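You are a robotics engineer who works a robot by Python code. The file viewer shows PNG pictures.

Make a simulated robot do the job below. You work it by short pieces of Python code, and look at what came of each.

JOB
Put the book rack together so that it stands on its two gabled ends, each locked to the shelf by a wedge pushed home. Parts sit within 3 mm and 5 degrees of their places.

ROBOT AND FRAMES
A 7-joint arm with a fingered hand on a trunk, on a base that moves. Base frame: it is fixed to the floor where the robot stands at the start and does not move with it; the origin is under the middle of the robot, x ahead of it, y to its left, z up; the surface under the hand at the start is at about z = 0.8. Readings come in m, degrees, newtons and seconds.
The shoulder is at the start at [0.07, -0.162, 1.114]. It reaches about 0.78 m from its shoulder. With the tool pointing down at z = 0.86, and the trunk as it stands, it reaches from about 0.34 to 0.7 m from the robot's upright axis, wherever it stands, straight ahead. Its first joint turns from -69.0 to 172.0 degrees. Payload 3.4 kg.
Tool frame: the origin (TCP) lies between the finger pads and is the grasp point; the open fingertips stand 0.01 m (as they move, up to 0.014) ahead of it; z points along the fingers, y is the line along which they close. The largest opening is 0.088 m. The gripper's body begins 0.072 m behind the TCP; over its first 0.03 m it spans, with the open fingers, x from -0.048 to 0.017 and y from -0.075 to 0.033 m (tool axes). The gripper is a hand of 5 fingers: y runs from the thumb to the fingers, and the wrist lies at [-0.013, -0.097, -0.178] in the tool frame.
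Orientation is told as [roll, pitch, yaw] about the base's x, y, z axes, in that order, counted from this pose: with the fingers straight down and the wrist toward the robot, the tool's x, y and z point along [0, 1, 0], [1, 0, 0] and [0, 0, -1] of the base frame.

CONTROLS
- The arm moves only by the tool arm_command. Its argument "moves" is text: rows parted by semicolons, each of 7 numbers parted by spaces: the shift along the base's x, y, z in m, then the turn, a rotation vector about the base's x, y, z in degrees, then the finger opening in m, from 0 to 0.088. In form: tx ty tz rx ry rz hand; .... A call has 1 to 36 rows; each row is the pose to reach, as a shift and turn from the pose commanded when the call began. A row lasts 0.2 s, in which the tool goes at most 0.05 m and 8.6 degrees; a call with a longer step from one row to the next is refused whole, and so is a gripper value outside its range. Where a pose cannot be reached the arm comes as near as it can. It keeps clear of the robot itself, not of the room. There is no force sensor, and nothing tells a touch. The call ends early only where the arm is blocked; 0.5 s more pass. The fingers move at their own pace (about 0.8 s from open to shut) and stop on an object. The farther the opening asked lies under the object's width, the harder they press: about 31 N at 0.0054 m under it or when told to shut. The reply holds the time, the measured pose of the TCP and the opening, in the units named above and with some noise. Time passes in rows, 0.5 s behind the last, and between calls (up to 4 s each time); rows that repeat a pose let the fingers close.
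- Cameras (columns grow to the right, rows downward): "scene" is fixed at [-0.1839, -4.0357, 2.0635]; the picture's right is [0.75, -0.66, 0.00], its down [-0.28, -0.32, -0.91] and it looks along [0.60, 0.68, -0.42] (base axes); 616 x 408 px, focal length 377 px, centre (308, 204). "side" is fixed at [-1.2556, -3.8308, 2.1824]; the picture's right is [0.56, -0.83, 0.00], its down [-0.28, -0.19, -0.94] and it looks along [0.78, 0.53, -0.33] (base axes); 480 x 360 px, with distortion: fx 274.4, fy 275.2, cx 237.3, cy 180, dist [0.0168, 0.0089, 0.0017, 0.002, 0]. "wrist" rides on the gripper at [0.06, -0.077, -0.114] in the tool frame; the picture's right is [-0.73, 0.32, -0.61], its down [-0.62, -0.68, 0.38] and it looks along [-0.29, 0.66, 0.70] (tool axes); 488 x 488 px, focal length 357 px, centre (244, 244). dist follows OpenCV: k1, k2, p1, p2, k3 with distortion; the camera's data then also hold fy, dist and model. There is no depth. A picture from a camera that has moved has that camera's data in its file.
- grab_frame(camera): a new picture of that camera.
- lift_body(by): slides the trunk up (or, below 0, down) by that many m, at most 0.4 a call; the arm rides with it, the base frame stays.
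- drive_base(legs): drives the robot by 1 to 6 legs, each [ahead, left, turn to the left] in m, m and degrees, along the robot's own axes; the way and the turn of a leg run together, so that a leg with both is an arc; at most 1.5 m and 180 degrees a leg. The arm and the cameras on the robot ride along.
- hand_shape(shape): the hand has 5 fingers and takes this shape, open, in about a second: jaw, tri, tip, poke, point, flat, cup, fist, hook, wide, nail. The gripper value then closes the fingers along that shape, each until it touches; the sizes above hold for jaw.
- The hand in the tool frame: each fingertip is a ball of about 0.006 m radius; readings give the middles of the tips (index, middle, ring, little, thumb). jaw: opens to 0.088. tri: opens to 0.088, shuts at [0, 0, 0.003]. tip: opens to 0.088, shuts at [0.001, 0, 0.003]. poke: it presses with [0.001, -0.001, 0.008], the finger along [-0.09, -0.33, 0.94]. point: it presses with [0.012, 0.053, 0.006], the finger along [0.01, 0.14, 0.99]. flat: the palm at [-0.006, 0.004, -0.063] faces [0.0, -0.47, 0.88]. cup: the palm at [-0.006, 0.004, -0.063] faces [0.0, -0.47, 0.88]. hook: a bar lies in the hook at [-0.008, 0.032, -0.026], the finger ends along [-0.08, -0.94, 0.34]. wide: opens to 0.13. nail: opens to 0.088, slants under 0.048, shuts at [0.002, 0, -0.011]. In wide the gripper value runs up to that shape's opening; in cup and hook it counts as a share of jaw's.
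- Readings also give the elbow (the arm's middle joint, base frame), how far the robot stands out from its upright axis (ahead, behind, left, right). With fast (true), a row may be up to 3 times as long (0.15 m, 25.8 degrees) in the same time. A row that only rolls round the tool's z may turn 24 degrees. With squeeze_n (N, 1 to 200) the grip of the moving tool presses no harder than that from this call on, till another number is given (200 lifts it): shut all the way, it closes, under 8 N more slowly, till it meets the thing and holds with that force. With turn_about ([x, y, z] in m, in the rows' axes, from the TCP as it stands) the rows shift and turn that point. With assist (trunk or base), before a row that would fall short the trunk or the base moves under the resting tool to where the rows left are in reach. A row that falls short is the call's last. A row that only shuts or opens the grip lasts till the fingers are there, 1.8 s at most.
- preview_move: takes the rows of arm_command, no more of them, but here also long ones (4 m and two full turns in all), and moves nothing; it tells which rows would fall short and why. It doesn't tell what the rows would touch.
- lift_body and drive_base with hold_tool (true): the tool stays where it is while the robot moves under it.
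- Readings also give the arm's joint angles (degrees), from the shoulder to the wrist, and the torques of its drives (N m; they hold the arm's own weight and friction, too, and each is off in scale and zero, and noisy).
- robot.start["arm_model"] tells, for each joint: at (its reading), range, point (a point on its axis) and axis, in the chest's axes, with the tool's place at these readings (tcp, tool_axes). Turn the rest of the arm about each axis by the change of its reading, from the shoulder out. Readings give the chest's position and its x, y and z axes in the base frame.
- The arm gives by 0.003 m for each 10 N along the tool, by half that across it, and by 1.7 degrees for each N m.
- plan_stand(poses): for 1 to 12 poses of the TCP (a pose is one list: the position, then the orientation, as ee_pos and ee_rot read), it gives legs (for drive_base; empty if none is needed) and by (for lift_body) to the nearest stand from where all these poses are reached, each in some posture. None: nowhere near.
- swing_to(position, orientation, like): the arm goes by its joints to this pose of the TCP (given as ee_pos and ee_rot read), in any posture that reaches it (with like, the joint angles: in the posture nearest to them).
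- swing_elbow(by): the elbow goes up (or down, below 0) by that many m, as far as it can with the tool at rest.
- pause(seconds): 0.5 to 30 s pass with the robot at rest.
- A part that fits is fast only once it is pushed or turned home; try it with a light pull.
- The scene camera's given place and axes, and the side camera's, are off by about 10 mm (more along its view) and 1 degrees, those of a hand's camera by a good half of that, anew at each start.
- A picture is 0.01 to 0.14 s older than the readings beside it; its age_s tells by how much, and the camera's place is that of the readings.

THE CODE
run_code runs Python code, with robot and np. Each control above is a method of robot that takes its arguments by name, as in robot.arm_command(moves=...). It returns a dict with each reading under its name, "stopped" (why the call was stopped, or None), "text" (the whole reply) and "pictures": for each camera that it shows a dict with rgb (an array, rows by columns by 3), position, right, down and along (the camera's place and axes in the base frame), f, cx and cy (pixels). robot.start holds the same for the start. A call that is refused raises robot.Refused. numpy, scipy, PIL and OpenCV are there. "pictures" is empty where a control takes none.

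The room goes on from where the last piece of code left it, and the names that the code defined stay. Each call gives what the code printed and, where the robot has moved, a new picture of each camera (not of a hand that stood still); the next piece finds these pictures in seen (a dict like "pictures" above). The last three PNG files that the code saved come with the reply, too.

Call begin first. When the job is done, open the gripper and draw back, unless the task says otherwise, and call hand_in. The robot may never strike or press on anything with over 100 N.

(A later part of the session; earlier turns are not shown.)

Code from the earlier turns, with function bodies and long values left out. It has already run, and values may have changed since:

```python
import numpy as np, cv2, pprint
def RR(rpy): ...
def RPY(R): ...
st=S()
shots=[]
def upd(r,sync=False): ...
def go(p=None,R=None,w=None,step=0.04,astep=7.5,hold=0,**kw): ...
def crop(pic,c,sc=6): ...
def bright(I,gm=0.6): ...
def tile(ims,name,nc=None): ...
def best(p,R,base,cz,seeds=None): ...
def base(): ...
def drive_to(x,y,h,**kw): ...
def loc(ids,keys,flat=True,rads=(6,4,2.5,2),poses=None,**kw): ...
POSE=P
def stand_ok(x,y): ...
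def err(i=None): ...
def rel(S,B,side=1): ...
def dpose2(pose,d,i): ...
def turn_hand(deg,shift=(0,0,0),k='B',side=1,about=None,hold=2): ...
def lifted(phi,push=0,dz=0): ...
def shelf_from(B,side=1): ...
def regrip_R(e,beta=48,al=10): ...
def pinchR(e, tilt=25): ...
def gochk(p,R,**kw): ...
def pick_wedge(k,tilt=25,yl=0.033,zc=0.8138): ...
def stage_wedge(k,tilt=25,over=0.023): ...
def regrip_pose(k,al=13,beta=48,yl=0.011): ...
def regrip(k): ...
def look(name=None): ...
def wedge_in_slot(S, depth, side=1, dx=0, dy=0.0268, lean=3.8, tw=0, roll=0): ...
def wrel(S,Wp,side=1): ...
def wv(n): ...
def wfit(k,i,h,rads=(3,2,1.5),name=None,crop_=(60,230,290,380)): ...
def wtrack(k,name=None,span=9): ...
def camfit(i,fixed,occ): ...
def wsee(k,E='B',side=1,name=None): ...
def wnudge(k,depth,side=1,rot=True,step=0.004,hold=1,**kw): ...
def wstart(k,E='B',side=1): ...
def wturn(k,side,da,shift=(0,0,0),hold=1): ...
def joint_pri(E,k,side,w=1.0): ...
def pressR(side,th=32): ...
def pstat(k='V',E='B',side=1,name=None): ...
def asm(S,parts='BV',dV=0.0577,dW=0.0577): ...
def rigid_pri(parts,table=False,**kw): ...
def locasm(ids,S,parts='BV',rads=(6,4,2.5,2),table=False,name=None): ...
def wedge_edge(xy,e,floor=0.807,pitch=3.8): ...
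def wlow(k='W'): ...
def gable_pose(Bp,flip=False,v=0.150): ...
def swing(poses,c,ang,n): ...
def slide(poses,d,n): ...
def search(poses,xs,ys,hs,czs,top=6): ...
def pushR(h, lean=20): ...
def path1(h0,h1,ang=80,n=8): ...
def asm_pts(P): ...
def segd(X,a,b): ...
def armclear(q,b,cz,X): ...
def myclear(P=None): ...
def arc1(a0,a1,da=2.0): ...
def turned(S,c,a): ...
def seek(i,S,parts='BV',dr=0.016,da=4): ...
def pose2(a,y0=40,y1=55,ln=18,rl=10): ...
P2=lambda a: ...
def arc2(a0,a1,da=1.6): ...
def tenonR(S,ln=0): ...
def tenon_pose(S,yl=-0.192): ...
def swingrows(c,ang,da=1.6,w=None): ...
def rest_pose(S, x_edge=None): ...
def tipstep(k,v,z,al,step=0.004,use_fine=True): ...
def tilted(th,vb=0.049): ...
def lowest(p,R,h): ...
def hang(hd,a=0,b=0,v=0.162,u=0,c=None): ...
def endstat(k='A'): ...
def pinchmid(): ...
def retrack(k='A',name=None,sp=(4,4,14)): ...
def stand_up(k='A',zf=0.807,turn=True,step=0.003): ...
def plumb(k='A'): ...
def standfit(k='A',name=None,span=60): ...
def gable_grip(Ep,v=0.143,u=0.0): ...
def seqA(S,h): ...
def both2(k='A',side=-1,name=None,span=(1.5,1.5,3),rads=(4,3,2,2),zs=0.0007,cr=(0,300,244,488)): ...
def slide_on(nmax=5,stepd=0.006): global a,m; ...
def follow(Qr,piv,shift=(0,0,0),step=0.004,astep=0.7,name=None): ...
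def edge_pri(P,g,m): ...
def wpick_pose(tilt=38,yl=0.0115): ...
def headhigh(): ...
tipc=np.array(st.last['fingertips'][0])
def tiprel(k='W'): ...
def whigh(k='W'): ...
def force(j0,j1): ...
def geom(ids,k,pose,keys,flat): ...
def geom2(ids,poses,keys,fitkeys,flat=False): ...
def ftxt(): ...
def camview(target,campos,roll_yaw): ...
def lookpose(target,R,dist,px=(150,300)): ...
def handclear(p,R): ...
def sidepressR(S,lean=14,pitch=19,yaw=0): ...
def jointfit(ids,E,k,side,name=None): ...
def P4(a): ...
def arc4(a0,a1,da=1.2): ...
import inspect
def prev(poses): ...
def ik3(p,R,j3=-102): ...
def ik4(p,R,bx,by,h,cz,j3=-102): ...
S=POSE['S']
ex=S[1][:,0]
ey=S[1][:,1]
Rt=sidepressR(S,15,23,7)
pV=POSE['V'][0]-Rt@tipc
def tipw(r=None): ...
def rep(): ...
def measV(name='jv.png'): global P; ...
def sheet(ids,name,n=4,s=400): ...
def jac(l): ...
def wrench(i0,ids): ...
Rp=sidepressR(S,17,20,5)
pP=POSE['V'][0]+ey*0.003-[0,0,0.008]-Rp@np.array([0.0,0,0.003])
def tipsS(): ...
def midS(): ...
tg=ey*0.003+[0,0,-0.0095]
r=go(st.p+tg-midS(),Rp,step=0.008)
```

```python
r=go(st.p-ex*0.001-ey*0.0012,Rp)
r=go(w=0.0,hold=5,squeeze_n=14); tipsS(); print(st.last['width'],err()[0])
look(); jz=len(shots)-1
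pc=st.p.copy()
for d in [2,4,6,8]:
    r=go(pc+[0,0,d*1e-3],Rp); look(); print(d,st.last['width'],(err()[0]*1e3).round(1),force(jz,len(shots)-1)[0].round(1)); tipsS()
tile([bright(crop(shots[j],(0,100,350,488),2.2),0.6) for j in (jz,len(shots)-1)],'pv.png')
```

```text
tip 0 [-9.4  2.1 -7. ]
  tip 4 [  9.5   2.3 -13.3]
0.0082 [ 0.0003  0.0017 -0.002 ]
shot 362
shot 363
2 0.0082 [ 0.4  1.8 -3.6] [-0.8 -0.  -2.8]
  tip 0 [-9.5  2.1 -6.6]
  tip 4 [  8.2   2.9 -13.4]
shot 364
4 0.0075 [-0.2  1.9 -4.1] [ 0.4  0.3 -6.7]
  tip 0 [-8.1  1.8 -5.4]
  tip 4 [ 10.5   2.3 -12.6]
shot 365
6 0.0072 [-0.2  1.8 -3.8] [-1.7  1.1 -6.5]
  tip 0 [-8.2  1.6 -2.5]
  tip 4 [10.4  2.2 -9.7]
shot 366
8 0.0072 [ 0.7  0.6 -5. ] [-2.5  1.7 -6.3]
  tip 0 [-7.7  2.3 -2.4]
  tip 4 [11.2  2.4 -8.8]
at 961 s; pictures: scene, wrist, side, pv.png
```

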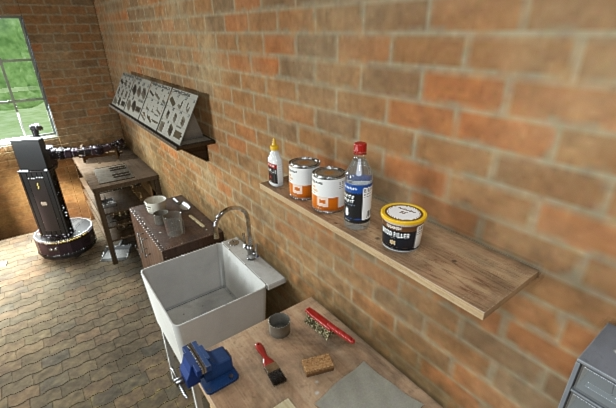

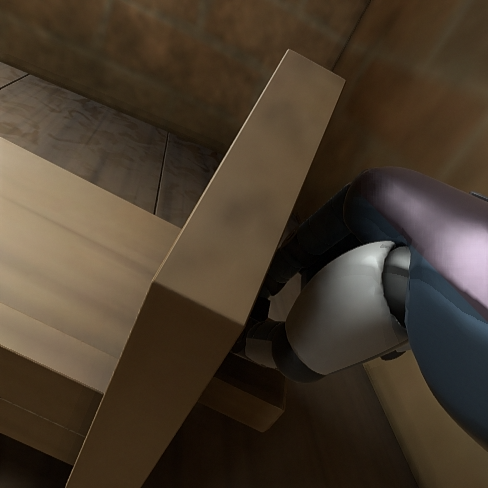

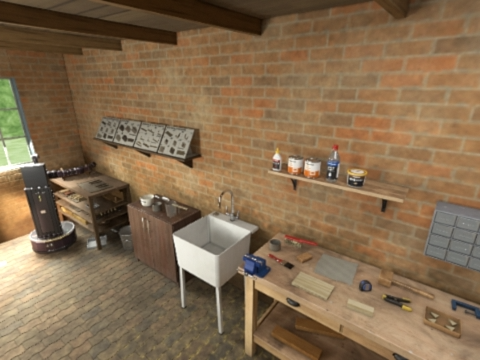

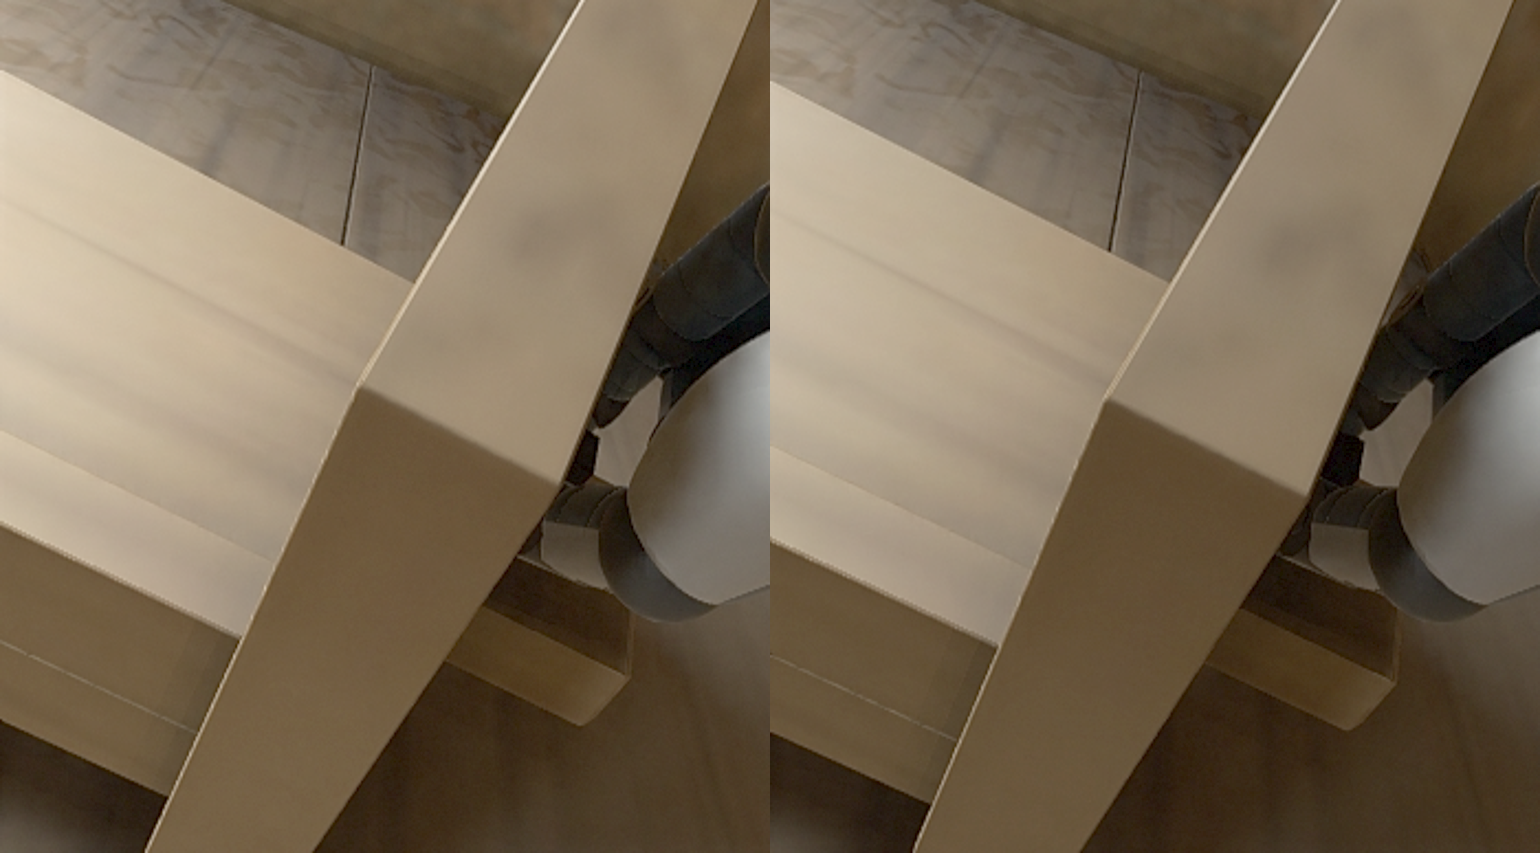

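```python
r=robot.pause(seconds=5); upd(r); look(); print(force(jz,len(shots)-1)[0].round(1)); tipsS()
r=go(pc+[0,0,0.004],Rp); r=go(pc,Rp,hold=2); tipsS()
r=go(w=0.022,hold=4,squeeze_n=200); print(st.last['width'])
r=go(pc+ey*0.004+[0,0,0.03],Rp,step=0.01)
r=gochk(pV+ex*0.05+ey*0.035+[0,0,0.035],Rt); look()
P=jointfit([len(shots)-1],'B','V',1,'jv.png')
```

```text
shot 367
[-1.3  1.6 -6.2]
  tip 0 [-7.7  2.4 -2.4]
  tip 4 [11.3  2.6 -8.9]
  tip 0 [-9.7  2.1 -8.6]
  tip 4 [  8.9   2.9 -14. ]
0.0227
shot 368
S [0.6536 0.3728 0.8458] [  -0.     -0.   -111.82]
B [0.8011 0.3133 0.801 ] [  90.12   -0.02 -112.07]
V [0.8189 0.3063 0.8876] [-89.78   3.86 -21.89]
  mouth: side 0.30 gap -0.03 up 0.20 mm | lean 0.12 roll -0.02 yaw -0.25
  tip: side -0.02 out 23.29 depth 49.50 | head: side 0.27 out 28.24 high 23.84 | lean 3.86 roll 0.23 twist -0.08
rms 0.30 n 513 t 971
at 971 s; pictures: scene, wrist, side, jv.png
```

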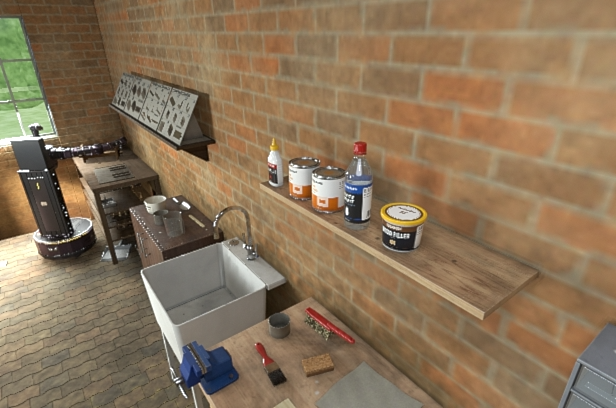

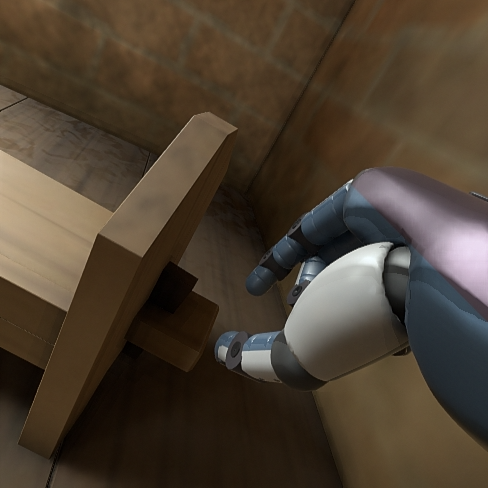

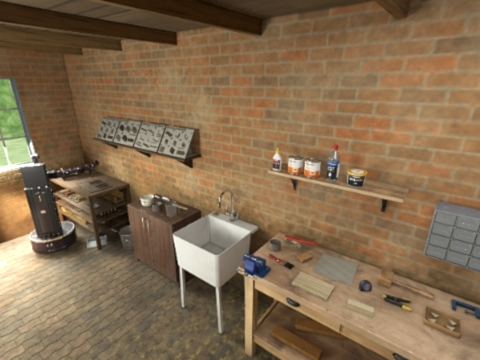

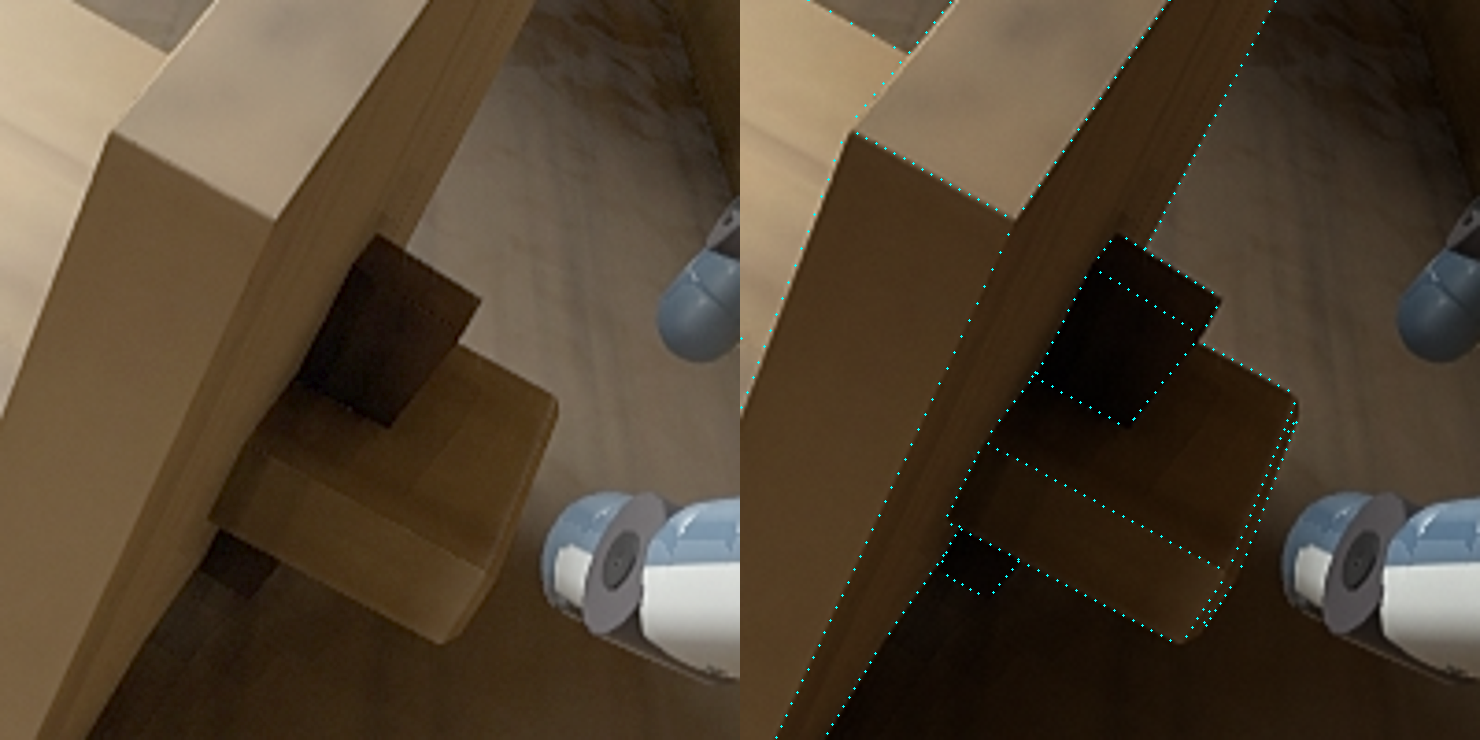

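```python
POSE.update(P); POSE.update(asm(POSE['S'],'AW',dW=0.0517)); ALL={k:POSE[k] for k in 'SABVW'}; XR=asm_pts(ALL)
r=gochk(pV+ex*0.13+ey*0.02+[0,0,0.08],Rt)
r=robot.lift_body(by=0.08); upd(r,True); print(r['ee_pos'],r['chest position'])
r=gochk(np.array([0.70,0.17,1.09]),RR([-15,-10,80])); print(r['joint angles'],r['elbow'],myclear(ALL))
print([(y,stand_ok(-0.07,y)) for y in (0.2,0.25,0.3,0.35,0.4,0.5)])
S=POSE['S']; dyaw=RPY(S[1])[2] if False else np.degrees(np.arctan2(S[1][1,0],S[1][0,0]))+90
print(dyaw)
for bb in [(-0.07,0.25,0),(-0.07,0.33,0),(-0.07,0.33,-10),(-0.06,0.38,-10)]:
    for roll in (-35,-45):
        R_=RR([roll,-3,90+dyaw]); p=POSE['W'][0]-[0,0,0.009]
        print(bb,roll,[(x[0],x[1].astype(int).tolist()) for x in best(p,R_,bb,1.10)[:1]])
    R_=RR([0,-32,dyaw]); print('  press',[(x[0],x[1].astype(int).tolist()) for x in best(p,R_,bb,1.10)[:1]])
```

```text
[0.7904, 0.1756, 1.0464] [0.1033, 0.1313, 1.0858]
[86.9, 103.3, -53.6, 101.6, 104.2, -73.7, -26.4] [0.4963, -0.1112, 1.1048] [0.298 0.332 0.226 0.298]
[(0.2, np.True_), (0.25, np.True_), (0.3, np.True_), (0.35, np.True_), (0.4, np.True_), (0.5, np.True_)]
-21.815380085280466
(-0.07, 0.25, 0) -35 [(23, [79, 0, -91, 82, 34, -58, 18])]
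(-0.07, 0.25, 0) -45 [(18, [77, -2, -93, 85, 21, -63, 20])]
  press []
(-0.07, 0.33, 0) -35 [(24, [79, 14, -92, 96, 34, -57, 18])]
(-0.07, 0.33, 0) -45 [(18, [77, 13, -93, 99, 21, -63, 20])]
  press []
(-0.07, 0.33, -10) -35 [(24, [78, 1, -90, 87, 36, -55, 10])]
(-0.07, 0.33, -10) -45 [(22, [74, 1, -91, 90, 22, -59, 13])]
  press []
(-0.06, 0.38, -10) -35 [(26, [78, 11, -90, 96, 36, -55, 11])]
(-0.06, 0.38, -10) -45 [(22, [75, 10, -91, 100, 22, -59, 13])]
  press []
at 975 s; pictures: scene, wrist, side
```

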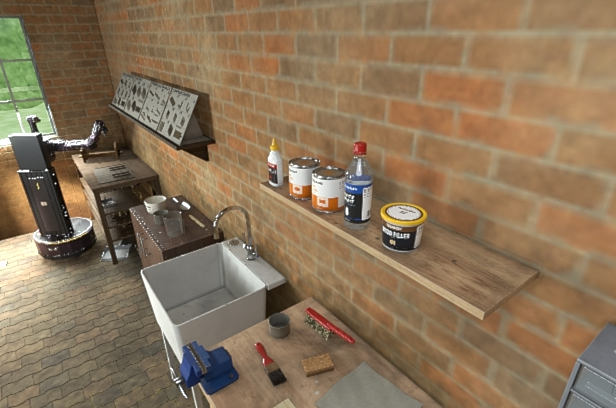

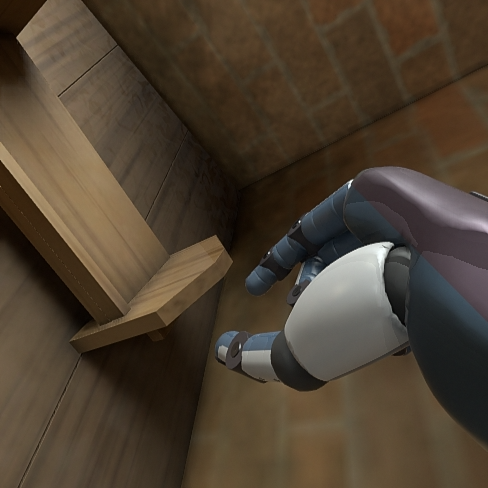

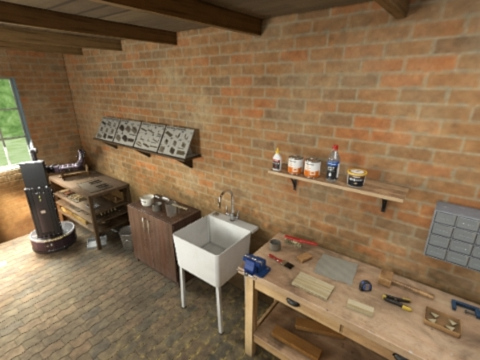

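```python
p=POSE['W'][0]
Rq=RR([-48,-3,90+dyaw])
for bb in [(-0.07,0.33,0),(0.0,0.33,0),(0.05,0.33,0),(0.05,0.33,20),(0.0,0.42,0),(-0.05,0.42,0),(-0.05,0.5,-18),(0.0,0.40,15)]:
    out=[]
    for R_ in (Rq,RR([0,-32,dyaw]),RR([0,-32,dyaw+20]),RR([-10,-28,dyaw+35])):
        b_=best(p,R_,bb,1.10); out.append(b_[0][0] if b_ else None)
    print(bb,stand_ok(*bb[:2]),out)
XB=asm_pts({k:POSE[k] for k in 'SA'}); XR0=XR; XR=XB
for a in [(0,-32,0),(0,-32,20),(-10,-28,35),(-12,-30,25),(-15,-28,35)]:
    R_=RR([a[0],a[1],a[2]+dyaw]); print(a,handclear(p-R_@tipc-ey*0.002+[0,0,0.003],R_),S[1].T@R_@np.array([-0.09,-0.33,0.94]))
XR=XR0
```

```text
(-0.07, 0.33, 0) True [16, None, 7, 5]
(0.0, 0.33, 0) True [6, None, 4, 3]
(0.05, 0.33, 0) True [1, None, 2, 2]
(0.05, 0.33, 20) True [None, None, 5, 3]
(0.0, 0.42, 0) True [8, 0, 7, 3]
(-0.05, 0.42, 0) True [16, 2, 8, 0]
(-0.05, 0.5, -18) True [29, 5, 8, 9]
(0.0, 0.4, 15) True [1, 2, 7, 3]
(0, -32, 0) 0.016582519553314006 [ 0.09    0.2183 -0.972 ]
(0, -32, 20) 0.007797519864318549 [ 0.0099  0.2359 -0.972 ]
(-10, -28, 35) 0.00860520004658736 [ 0.1283  0.2558 -0.9585]
(-12, -30, 25) 0.006641162622795312 [ 0.1873  0.269  -0.9451]
(-15, -28, 35) 0.007816391193765182 [ 0.1994  0.291  -0.9361]
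at 975 s; pictures: none, as the robot has not moved
```

```python
print(shots[300]['last']['joint angles'],shots[300]['last']['chest position'],shots[286]['last']['joint angles'],shots[286]['last']['chest position'])
for bb in [(-0.08,0.33,0),(-0.08,0.42,0),(-0.08,0.42,-15),(-0.07,0.5,-18)]:
  for cz in (1.0,1.2,1.3):
    out=[]
    for R_ in (Rq,RR([0,-32,dyaw]),RR([0,-32,dyaw+12])):
        b_=best(p,R_,bb,cz); out.append((b_[0][0],b_[0][1].astype(int).tolist()) if b_ else None)
    print(bb,cz,out)
```

```text
[95.8, -11.7, -137.4, 94.1, 25.0, -82.1, 139.4] [-0.0919, 0.2081, 1.1685] [83.1, 15.9, -116.5, 99.3, -3.3, -38.7, 41.3] [-0.0844, 0.2083, 1.171]
(-0.08, 0.33, 0) 1.0 [(19, [99, 12, -99, 101, 37, -62, 24]), (0, [122, -19, -131, 84, 67, -81, 129]), (1, [118, -9, -125, 94, 51, -80, 126])]
(-0.08, 0.33, 0) 1.2 [(25, [54, 10, -81, 88, 2, -56, 8]), (1, [28, -22, -42, 66, -60, -75, 72]), (10, [27, -13, -46, 77, -49, -69, 64])]
(-0.08, 0.33, 0) 1.3 [(28, [43, 5, -78, 69, -12, -41, 11]), (2, [36, -21, -58, 37, -52, -70, 100]), (11, [31, -12, -58, 54, -51, -62, 89])]
(-0.08, 0.42, 0) 1.0 [(21, [95, 29, -94, 112, 36, -60, 17]), (0, [125, -5, -134, 102, 58, -81, 135]), (0, [119, 7, -127, 109, 42, -81, 127])]
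(-0.08, 0.42, 0) 1.2 [(29, [54, 26, -80, 99, 5, -52, 7]), (10, [19, -13, -33, 86, -57, -69, 59]), (18, [19, -4, -36, 93, -43, -63, 52])]
(-0.08, 0.42, 0) 1.3 [(43, [42, 20, -78, 82, -9, -38, 11]), (14, [22, -9, -41, 65, -60, -64, 83]), (23, [22, 0, -48, 73, -50, -57, 78])]
(-0.08, 0.42, -15) 1.0 [(26, [93, 10, -91, 99, 39, -55, 9]), (0, [118, -17, -122, 89, 54, -81, 125]), (3, [112, -7, -116, 97, 39, -78, 117])]
(-0.08, 0.42, -15) 1.2 [(30, [55, 7, -83, 86, 9, -46, -3]), (5, [28, -18, -53, 72, -50, -71, 68]), (13, [30, -10, -57, 80, -38, -65, 62])]
(-0.08, 0.42, -15) 1.3 [(25, [44, 2, -82, 68, -4, -31, 0]), (4, [32, -19, -65, 46, -50, -64, 94]), (13, [32, -10, -67, 58, -45, -55, 86])]
(-0.07, 0.5, -18) 1.0 [(29, [89, 20, -88, 105, 42, -52, 0]), (1, [119, -6, -123, 101, 46, -80, 126]), (4, [109, 5, -114, 107, 31, -77, 113])]
(-0.07, 0.5, -18) 1.2 [(40, [57, 17, -84, 92, 14, -40, -6]), (13, [23, -10, -48, 85, -45, -66, 59]), (21, [27, -1, -52, 90, -31, -60, 54])]
(-0.07, 0.5, -18) 1.3 [(35, [47, 12, -85, 74, 0, -26, 0]), (15, [26, -8, -58, 63, -50, -59, 83]), (23, [29, 0, -64, 70, -41, -51, 80])]
at 975 s; pictures: none, as the robot has not moved
```

```python
r=drive_to(-0.06,0.20,20); print(base(),r['stopped'],st.p)
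r=drive_to(-0.08,0.42,0); print(base(),r['stopped'],st.p)
r=robot.lift_body(by=0.19); upd(r,True); print(r['ee_pos'],r['ee_rot'],r['chest position'],r['joint angles'])
```

```text
base [-0.0608, 0.197, 19.6] None [0.402, 0.261, 0.261, 0.55]
[-0.0608  0.197  19.6   ] None [ 0.448  -0.1214  1.0903]
base [-0.0826, 0.4196, -0.0] None [0.402, 0.261, 0.261, 0.55]
[-0.0826  0.4196 -0.    ] None [ 0.2875 -0.0517  1.092 ]
[0.2892, -0.0507, 1.2805] [-15.0, -10.0, 24.4] [-0.0832, 0.4188, 1.2721] [86.6, 103.3, -53.4, 101.8, 104.1, -73.5, -26.2]
at 984 s; pictures: scene, wrist, side
```

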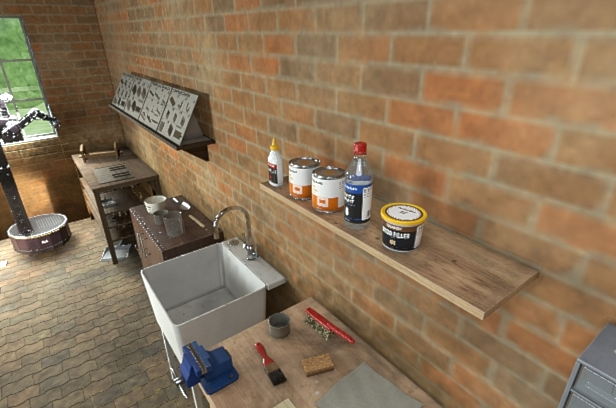

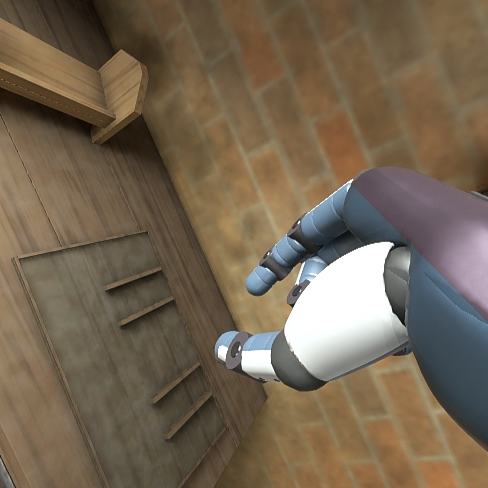

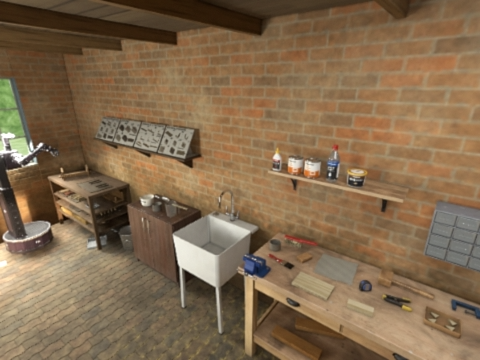

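```python
r=gochk(np.array([0.38,0.22,1.15]),RR([-30,-5,50])); print(r['joint angles'])
r=gochk(POSE['W'][0]-ey*0.09+ex*0.02+[0,0,0.10],Rq); print(r['joint angles'],myclear(ALL))
i0=len(shots); look()
S1=seek(i0,POSE['S'],'AW'); print(S1[0]-POSE['S'][0])
POSE['S']=S1; POSE.update(asm(S1,'ABVW',dV=0.0497,dW=0.0515))
P=jointfit([i0],'A','W',-1,'jw.png')
```

```text
[73.9, 73.0, -65.2, 135.7, 57.4, -63.8, 8.5]
[56.0, 27.7, -88.7, 120.3, -0.5, -71.2, 16.6] [0.313 0.23  0.131 0.21 ]
shot 369
[-0.0037  0.0015  0.    ]
S [0.6516 0.3734 0.8448] [   0.01    0.   -111.9 ]
A [0.5038 0.4328 0.8   ] [89.97  0.1  68.15]
W [0.486  0.4397 0.8852] [-90.06   3.81 158.14]
  mouth: side 0.02 gap 0.30 up 0.25 mm | lean -0.02 roll 0.11 yaw 0.06
  tip: side -0.17 out 23.45 depth 50.85 | head: side -0.25 out 28.32 high 22.48 | lean 3.80 roll -0.06 twist 0.05
rms 0.29 n 467 t 989
at 989 s; pictures: scene, wrist, side, jw.png
```

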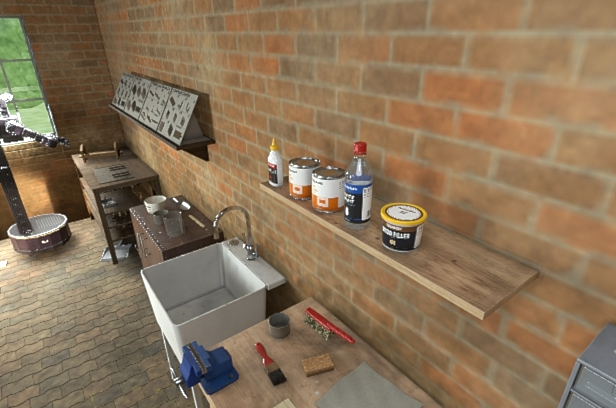

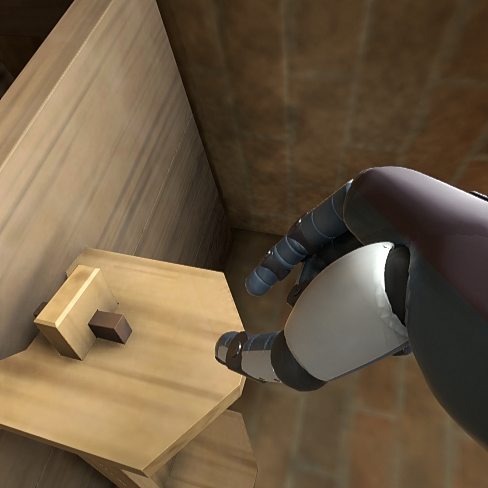

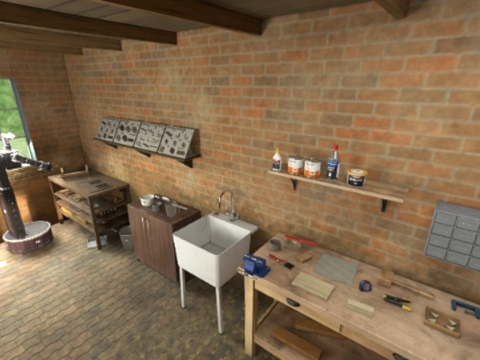

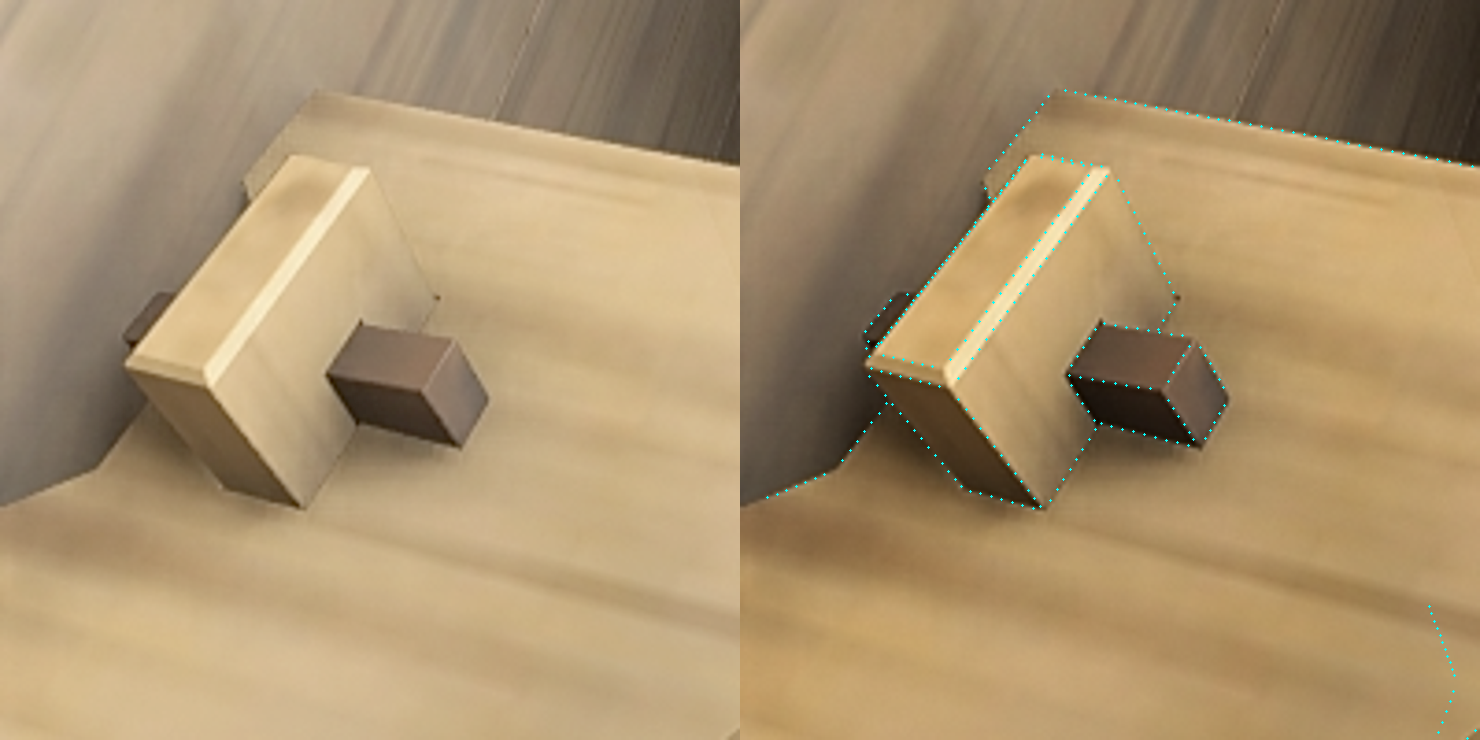

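```python
POSE.update(P); POSE.update(asm(POSE['S'],'BV',dV=0.0497)); ALL={k:POSE[k] for k in 'SABVW'}; XR=asm_pts(ALL)
S=POSE['S']; ex=S[1][:,0]; ey=S[1][:,1]
Rq=RR([-46,0,90+dyaw]); print(S[1].T@Rq)
r=gochk(POSE['W'][0]-ey*0.05+[0,0,0.05],Rq); i0=len(shots); look()
r=gochk(POSE['W'][0]-ey*0.025+[0,0,0.022],Rq); look(); print(r['joint angles'],myclear(ALL))
P=jointfit([i0],'A','W',-1,None)
P=jointfit([i0+1],'A','W',-1,'jw.png')
def tipsS(k_='W'):
    l=st.last; R_=RR(l['ee_rot'])
    print('  tips',[(S[1].T@(np.array(l['ee_pos'])+R_@np.array(l['fingertips'][k])-POSE[k_][0])*1e3).round(1).tolist() for k in (0,4)])
tipsS()
```

```text
[[ 0.0011 -1.     -0.0011]
 [-0.6947 -0.0015  0.7193]
 [-0.7193 -0.     -0.6947]]
shot 370
shot 371
[53.7, 23.3, -89.1, 95.4, 0.7, -52.1, 14.8] [0.293 0.131 0.043 0.124]
S [0.6518 0.3751 0.8454] [   0.      0.   -111.83]
A [0.5038 0.4341 0.801 ] [89.94  0.14 68.23]
W [0.4859 0.4411 0.8863] [-90.55   3.78 158.2 ]
  mouth: side -0.10 gap 0.46 up 0.56 mm | lean -0.06 roll 0.15 yaw 0.05
  tip: side 0.27 out 23.67 depth 50.45 | head: side -0.43 out 28.51 high 22.89 | lean 3.78 roll -0.55 twist 0.04
rms 0.29 n 419 t 990
S [0.6529 0.3734 0.8458] [   0.      0.   -111.94]
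A [0.5049 0.4326 0.8015] [89.88  0.14 68.12]
W [0.4877 0.4396 0.8868] [-90.4    3.23 158.01]
  mouth: side -0.23 gap 0.52 up 0.74 mm | lean -0.12 roll 0.14 yaw 0.06
  tip: side 0.16 out 23.79 depth 50.36 | head: side -0.34 out 27.93 high 23.02 | lean 3.24 roll -0.40 twist -0.04
rms 0.29 n 444 t 990
  tips [[-16.9, -26.4, 18.7], [18.5, -26.1, 18.2]]
at 990 s; pictures: scene, wrist, side, jw.png
```

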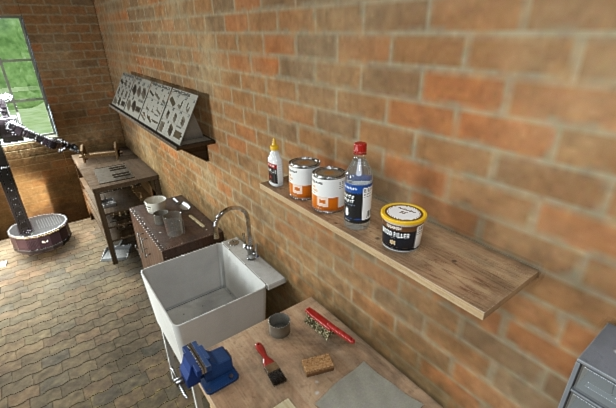

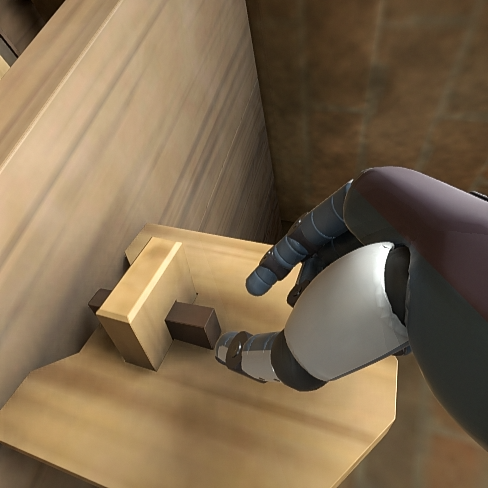

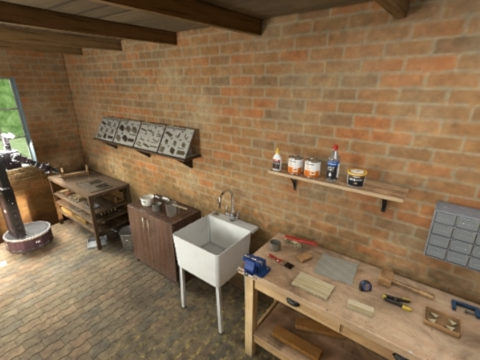

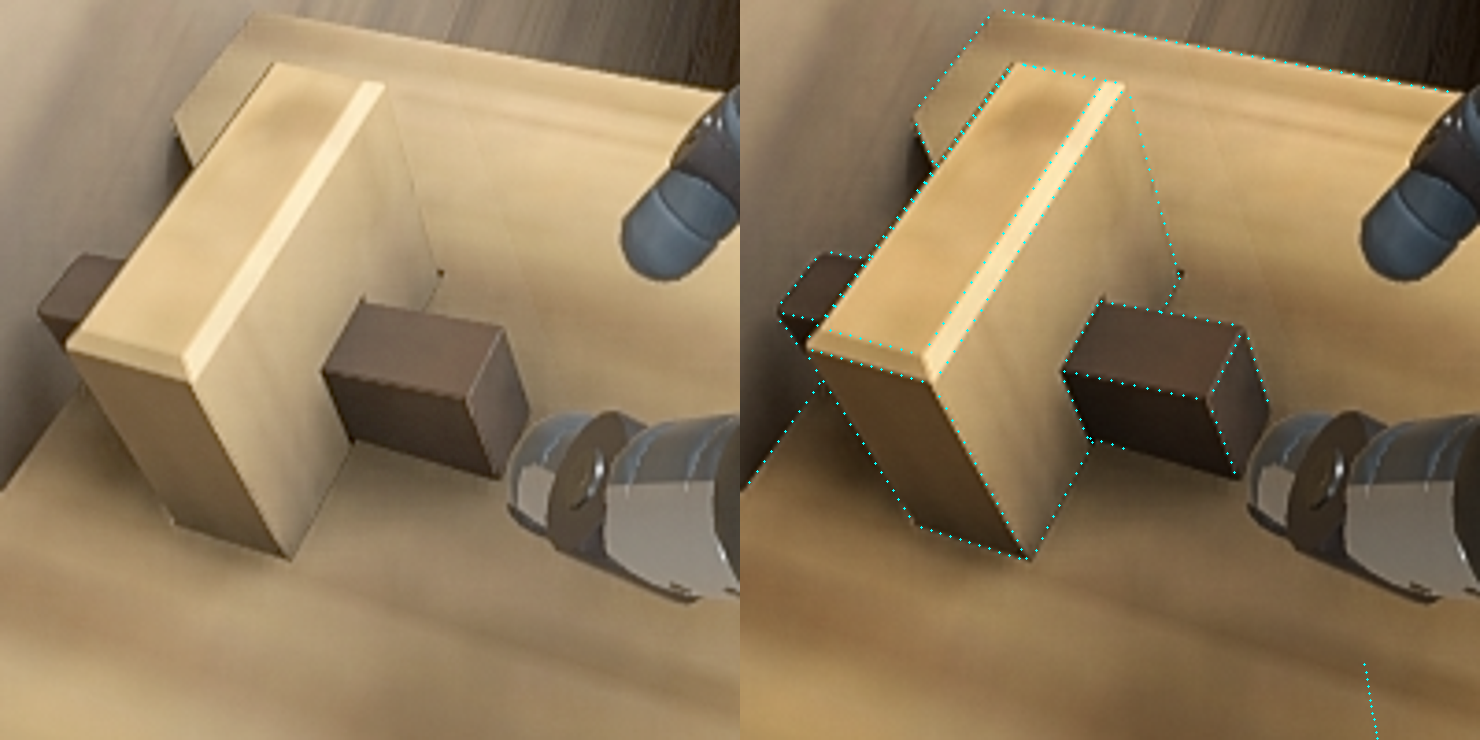

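```python
r=robot.pause(seconds=2); upd(r); look(); ia=len(shots)-1
for k in range(2):
    r=robot.pause(seconds=30); upd(r)
look(); ib=len(shots)-1
import cv2
def shift(i,j,box):
    x0,y0,x1,y1=box
    a=cv2.cvtColor(shots[i]['rgb'],cv2.COLOR_RGB2GRAY).astype(np.float32); b=cv2.cvtColor(shots[j]['rgb'],cv2.COLOR_RGB2GRAY).astype(np.float32)
    M=np.array([[1,0,x0],[0,1,y0]],np.float32)
    cc,M=cv2.findTransformECC(a[y0:y1,x0:x1].copy(),b,M,cv2.MOTION_TRANSLATION,(3,100,1e-6),None,3)
    return (M[:,2]-[x0,y0]).round(2),round(cc,3)
print('head',shift(ia,ib,(195,300,218,335)),'tip',shift(ia,ib,(84,284,102,308)),'tenon',shift(ia,ib,(140,232,190,270)))
P=jointfit([ia],'A','W',-1,None); P=jointfit([ib],'A','W',-1,None)
```

```text
shot 372
shot 373
head (array([ 0.03, -0.02]), 0.998) tip (array([-0.13, -0.19]), 0.994) tenon (array([ 0.05, -0.01]), 0.999)
S [0.6529 0.3734 0.8458] [  -0.      0.   -111.93]
A [0.505  0.4326 0.8014] [89.85  0.12 68.14]
W [0.4874 0.4395 0.8869] [-90.46   3.36 158.29]
  mouth: side -0.21 gap 0.45 up 0.69 mm | lean -0.15 roll 0.13 yaw 0.07
  tip: side 0.16 out 23.84 depth 50.22 | head: side -0.45 out 28.15 high 23.15 | lean 3.36 roll -0.47 twist 0.24
rms 0.30 n 453 t 1052
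S [0.6529 0.3734 0.8457] [  -0.      0.   -111.93]
A [0.505  0.4326 0.8014] [89.84  0.12 68.13]
W [0.4877 0.4396 0.8867] [-90.38   3.24 158.14]
  mouth: side -0.25 gap 0.52 up 0.74 mm | lean -0.16 roll 0.12 yaw 0.06
  tip: side 0.16 out 23.78 depth 50.35 | head: side -0.33 out 27.94 high 23.03 | lean 3.24 roll -0.38 twist 0.09
rms 0.30 n 445 t 1052
at 1052 s; pictures: scene, wrist, side
```

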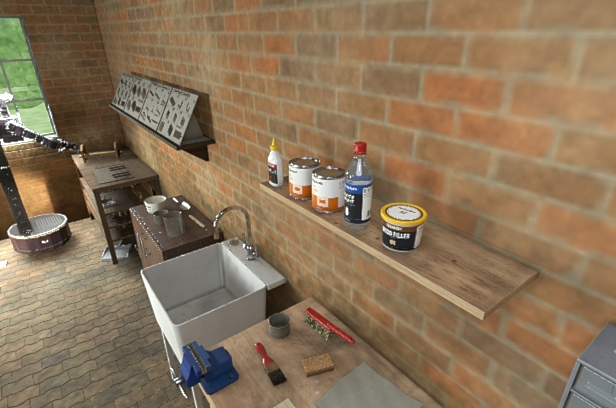

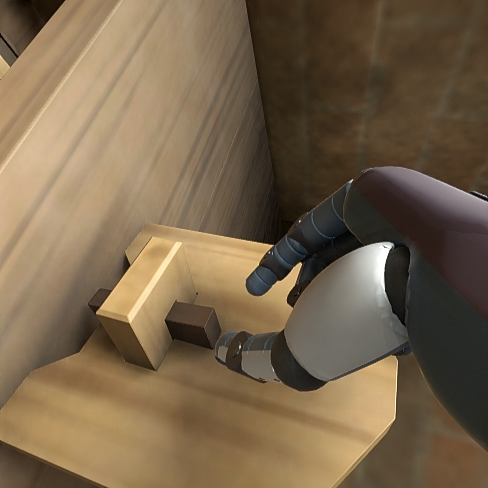

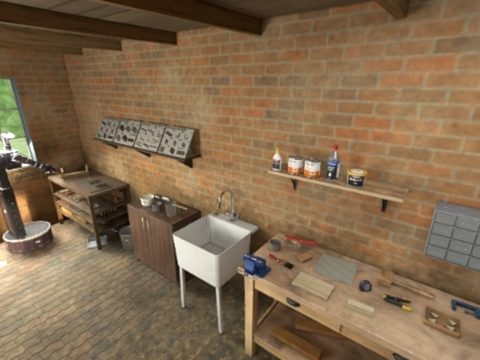

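```python
POSE.update(P)
def midS(k_='W'):
    l=st.last; R_=RR(l['ee_rot'])
    return np.array(l['ee_pos'])+R_@np.mean([l['fingertips'][0],l['fingertips'][4]],0)-POSE[k_][0]
pview=st.p.copy()
tg=-ey*0.012+[0,0,0.002]
r=gochk(st.p+tg-midS(),Rq); tipsS()
tg=-ey*0.0015+[0,0,-0.009]
r=go(st.p+tg-midS(),Rq,step=0.008); tipsS(); print(err()[0],r['joint angles'],myclear(ALL))
look()
```

```text
tips [[-16.8, -10.8, 3.4], [18.6, -10.5, 3.0]]
  tips [[-17.5, -1.2, -9.6], [17.9, -0.9, -10.0]]
[-0.0011 -0.001   0.0004] [53.2, 21.7, -90.1, 86.1, -1.1, -44.3, 16.6] [0.285 0.099 0.023 0.091]
shot 374
at 1055 s; pictures: scene, wrist, side
```

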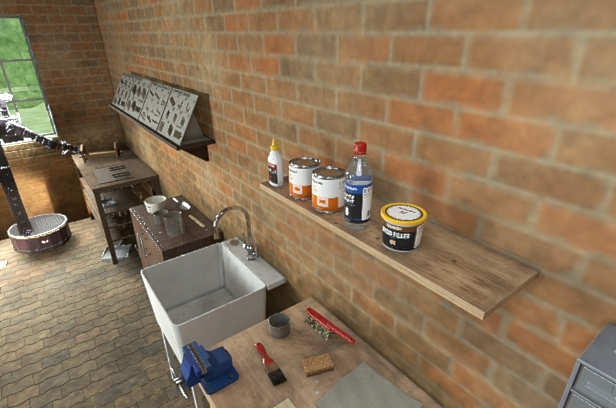

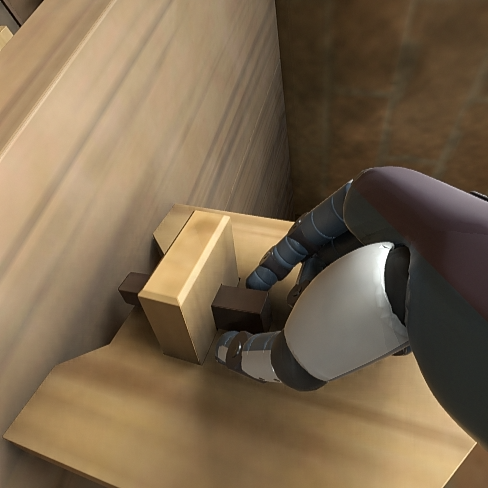

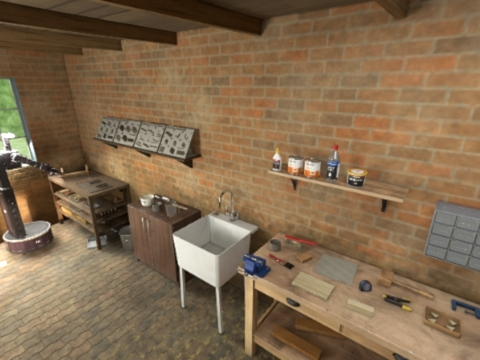

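```python
r=go(w=0.0,hold=5,squeeze_n=14); tipsS(); print(st.last['width'],err()[0])
look(); jz=len(shots)-1
pc=st.p.copy()
for d in [2,4,6,8]:
    r=go(pc+[0,0,d*1e-3],Rq); look(); print(d,st.last['width'],(err()[0]*1e3).round(1),force(jz,len(shots)-1)[0].round(1)); tipsS()
r=robot.pause(seconds=5); upd(r); look(); jh=len(shots)-1; print(force(jz,jh)[0].round(1)); tipsS()
print('tip',shift(jz,jh,(114,268,140,306)),'tenon',shift(jz,jh,(185,205,240,245)))
r=go(pc+[0,0,0.004],Rq); r=go(pc,Rq,hold=2); tipsS()
r=go(w=0.022,hold=4,squeeze_n=200); print(st.last['width'])
r=go(pview,Rq,step=0.01); r=robot.pause(seconds=0.5); upd(r); look()
P=jointfit([len(shots)-1],'A','W',-1,None)
print('head',shift(ia,len(shots)-1,(195,300,218,335)),'tip',shift(ia,len(shots)-1,(84,284,102,308)),'tenon',shift(ia,len(shots)-1,(140,232,190,270)))
tile([bright(crop(shots[j],(0,180,300,460),2.5),0.8) for j in (jz,jh)],'pv.png')
```

```text
tips [[-10.6, -2.2, -10.2], [9.2, -2.4, -8.6]]
0.0084 [ 0.0009 -0.002   0.0002]
shot 375
shot 376
2 0.0084 [ 0.9 -2.1 -1.6] [ 1.5  1.8 -4.1]
  tips [[-10.5, -2.0, -10.0], [9.3, -2.2, -8.4]]
shot 377
4 0.0084 [ 0.1 -2.  -1.9] [ 1.5  1.  -8.7]
  tips [[-11.0, -2.1, -7.6], [8.9, -2.7, -7.5]]
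shot 378
6 0.0083 [ 0.7 -2.4 -0.9] [-0.3 -0.6 -6.9]
  tips [[-9.6, -0.3, -5.9], [10.3, -0.9, -5.8]]
shot 379
8 0.0081 [ 1.2 -1.  -0.4] [ 0.9 -0.2 -7.6]
  tips [[-11.1, -1.4, -4.9], [8.8, -2.0, -4.8]]
shot 380
[-0.9 -0.2 -6. ]
  tips [[-9.8, -0.9, -5.4], [8.2, -0.6, -3.2]]
tip (array([-2.31, -0.43]), 0.978) tenon (array([-1.39, -0.11]), 0.987)
  tips [[-8.9, -2.2, -10.7], [9.1, -1.9, -8.6]]
0.0213
shot 381
S [0.6533 0.3748 0.8449] [  -0.      0.   -111.72]
A [0.505  0.4334 0.8006] [89.88  0.18 68.31]
W [0.4878 0.4404 0.8861] [-90.38   3.19 158.16]
  mouth: side -0.28 gap 0.56 up 0.70 mm | lean -0.13 roll 0.18 yaw 0.04
  tip: side 0.15 out 23.89 depth 50.25 | head: side -0.33 out 27.98 high 23.14 | lean 3.20 roll -0.37 twist -0.11
rms 0.30 n 452 t 1070
head (array([ 1.43, -2.54]), 0.995) tip (array([ 0.99, -2.55]), 0.987) tenon (array([ 1.06, -2.41]), 0.997)
at 1070 s; pictures: scene, wrist, side, pv.png
```

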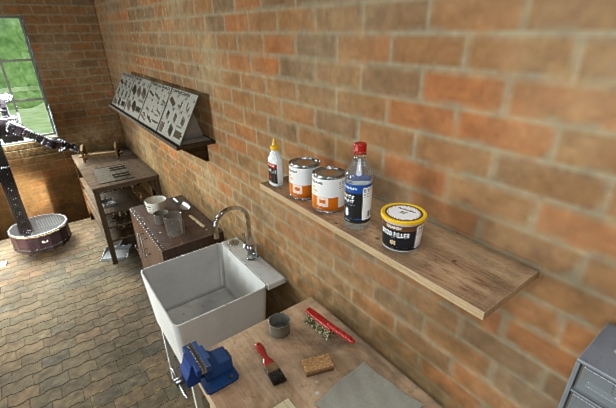

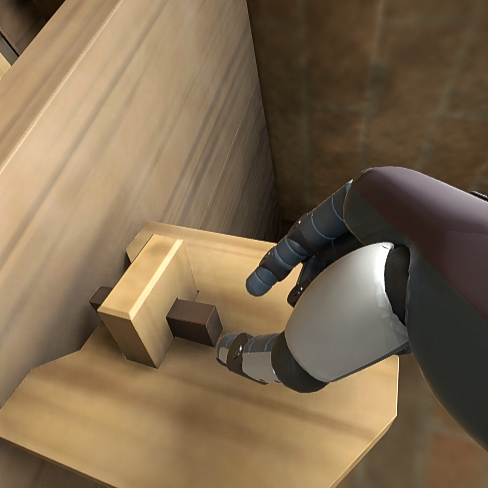

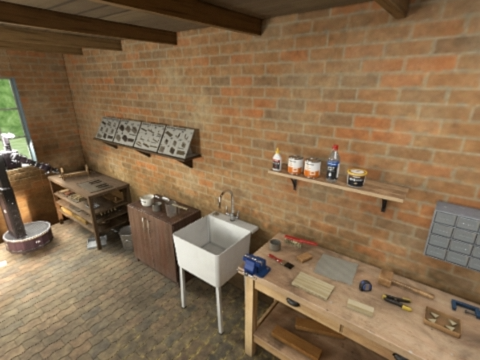

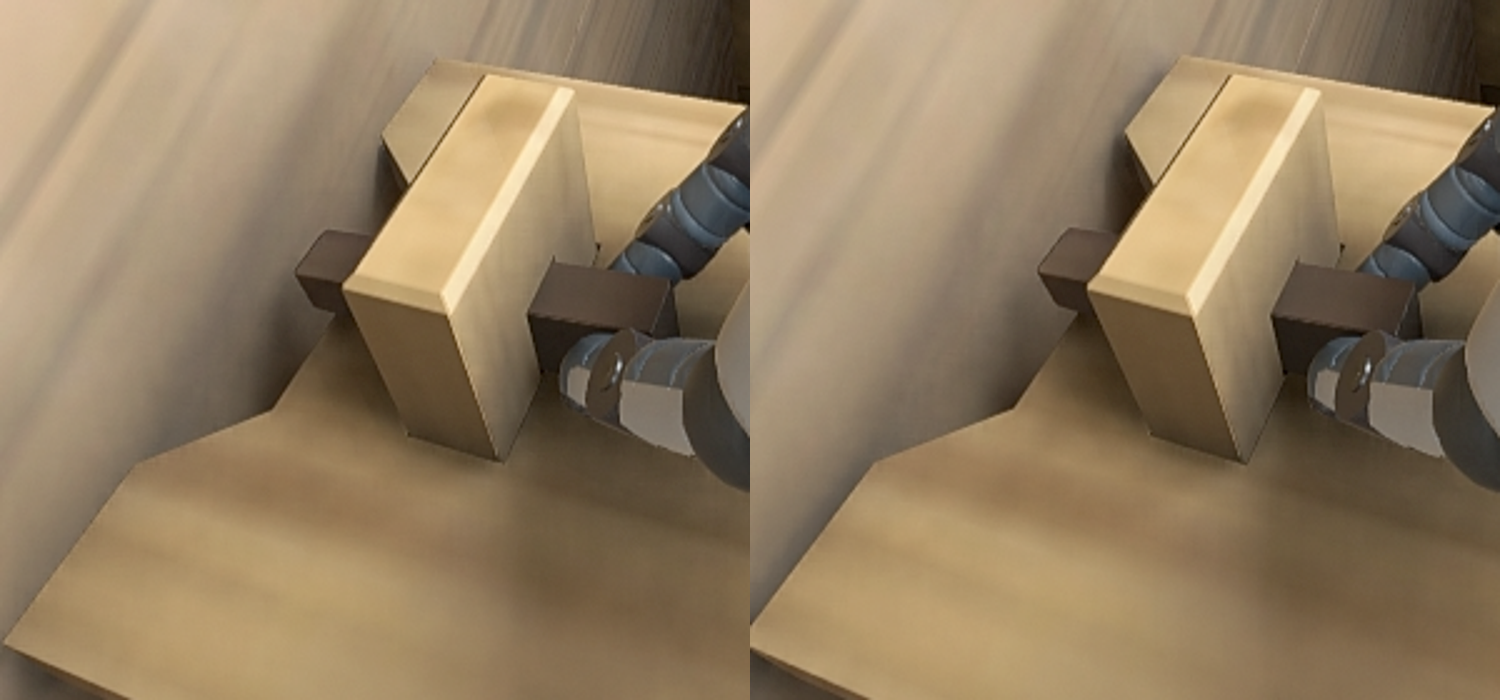

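```python
POSE_now={k:(v[0].copy(),v[1].copy()) for k,v in POSE.items()}
for nm in ['Pst','P1','PB','Pn','Pc','Pc2']:
    d=globals()[nm]
    print(nm,{k:(np.round(v[0],3).tolist() if isinstance(v,tuple) else '?') for k,v in d.items()})
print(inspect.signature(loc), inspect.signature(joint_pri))
```

```text
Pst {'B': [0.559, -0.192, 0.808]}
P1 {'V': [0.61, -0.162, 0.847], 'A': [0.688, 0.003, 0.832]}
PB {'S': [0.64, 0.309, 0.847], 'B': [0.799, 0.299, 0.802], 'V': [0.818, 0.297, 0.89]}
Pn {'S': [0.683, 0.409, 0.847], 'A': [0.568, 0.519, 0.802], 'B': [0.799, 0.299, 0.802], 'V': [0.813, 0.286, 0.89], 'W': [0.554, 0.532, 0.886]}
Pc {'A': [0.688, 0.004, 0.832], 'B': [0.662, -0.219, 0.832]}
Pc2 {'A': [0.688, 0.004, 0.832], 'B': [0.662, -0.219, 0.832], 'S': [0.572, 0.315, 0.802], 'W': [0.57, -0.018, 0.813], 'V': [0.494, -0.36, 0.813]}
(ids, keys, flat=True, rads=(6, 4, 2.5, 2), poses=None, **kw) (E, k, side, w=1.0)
at 1070 s; pictures: none, as the robot has not moved
```

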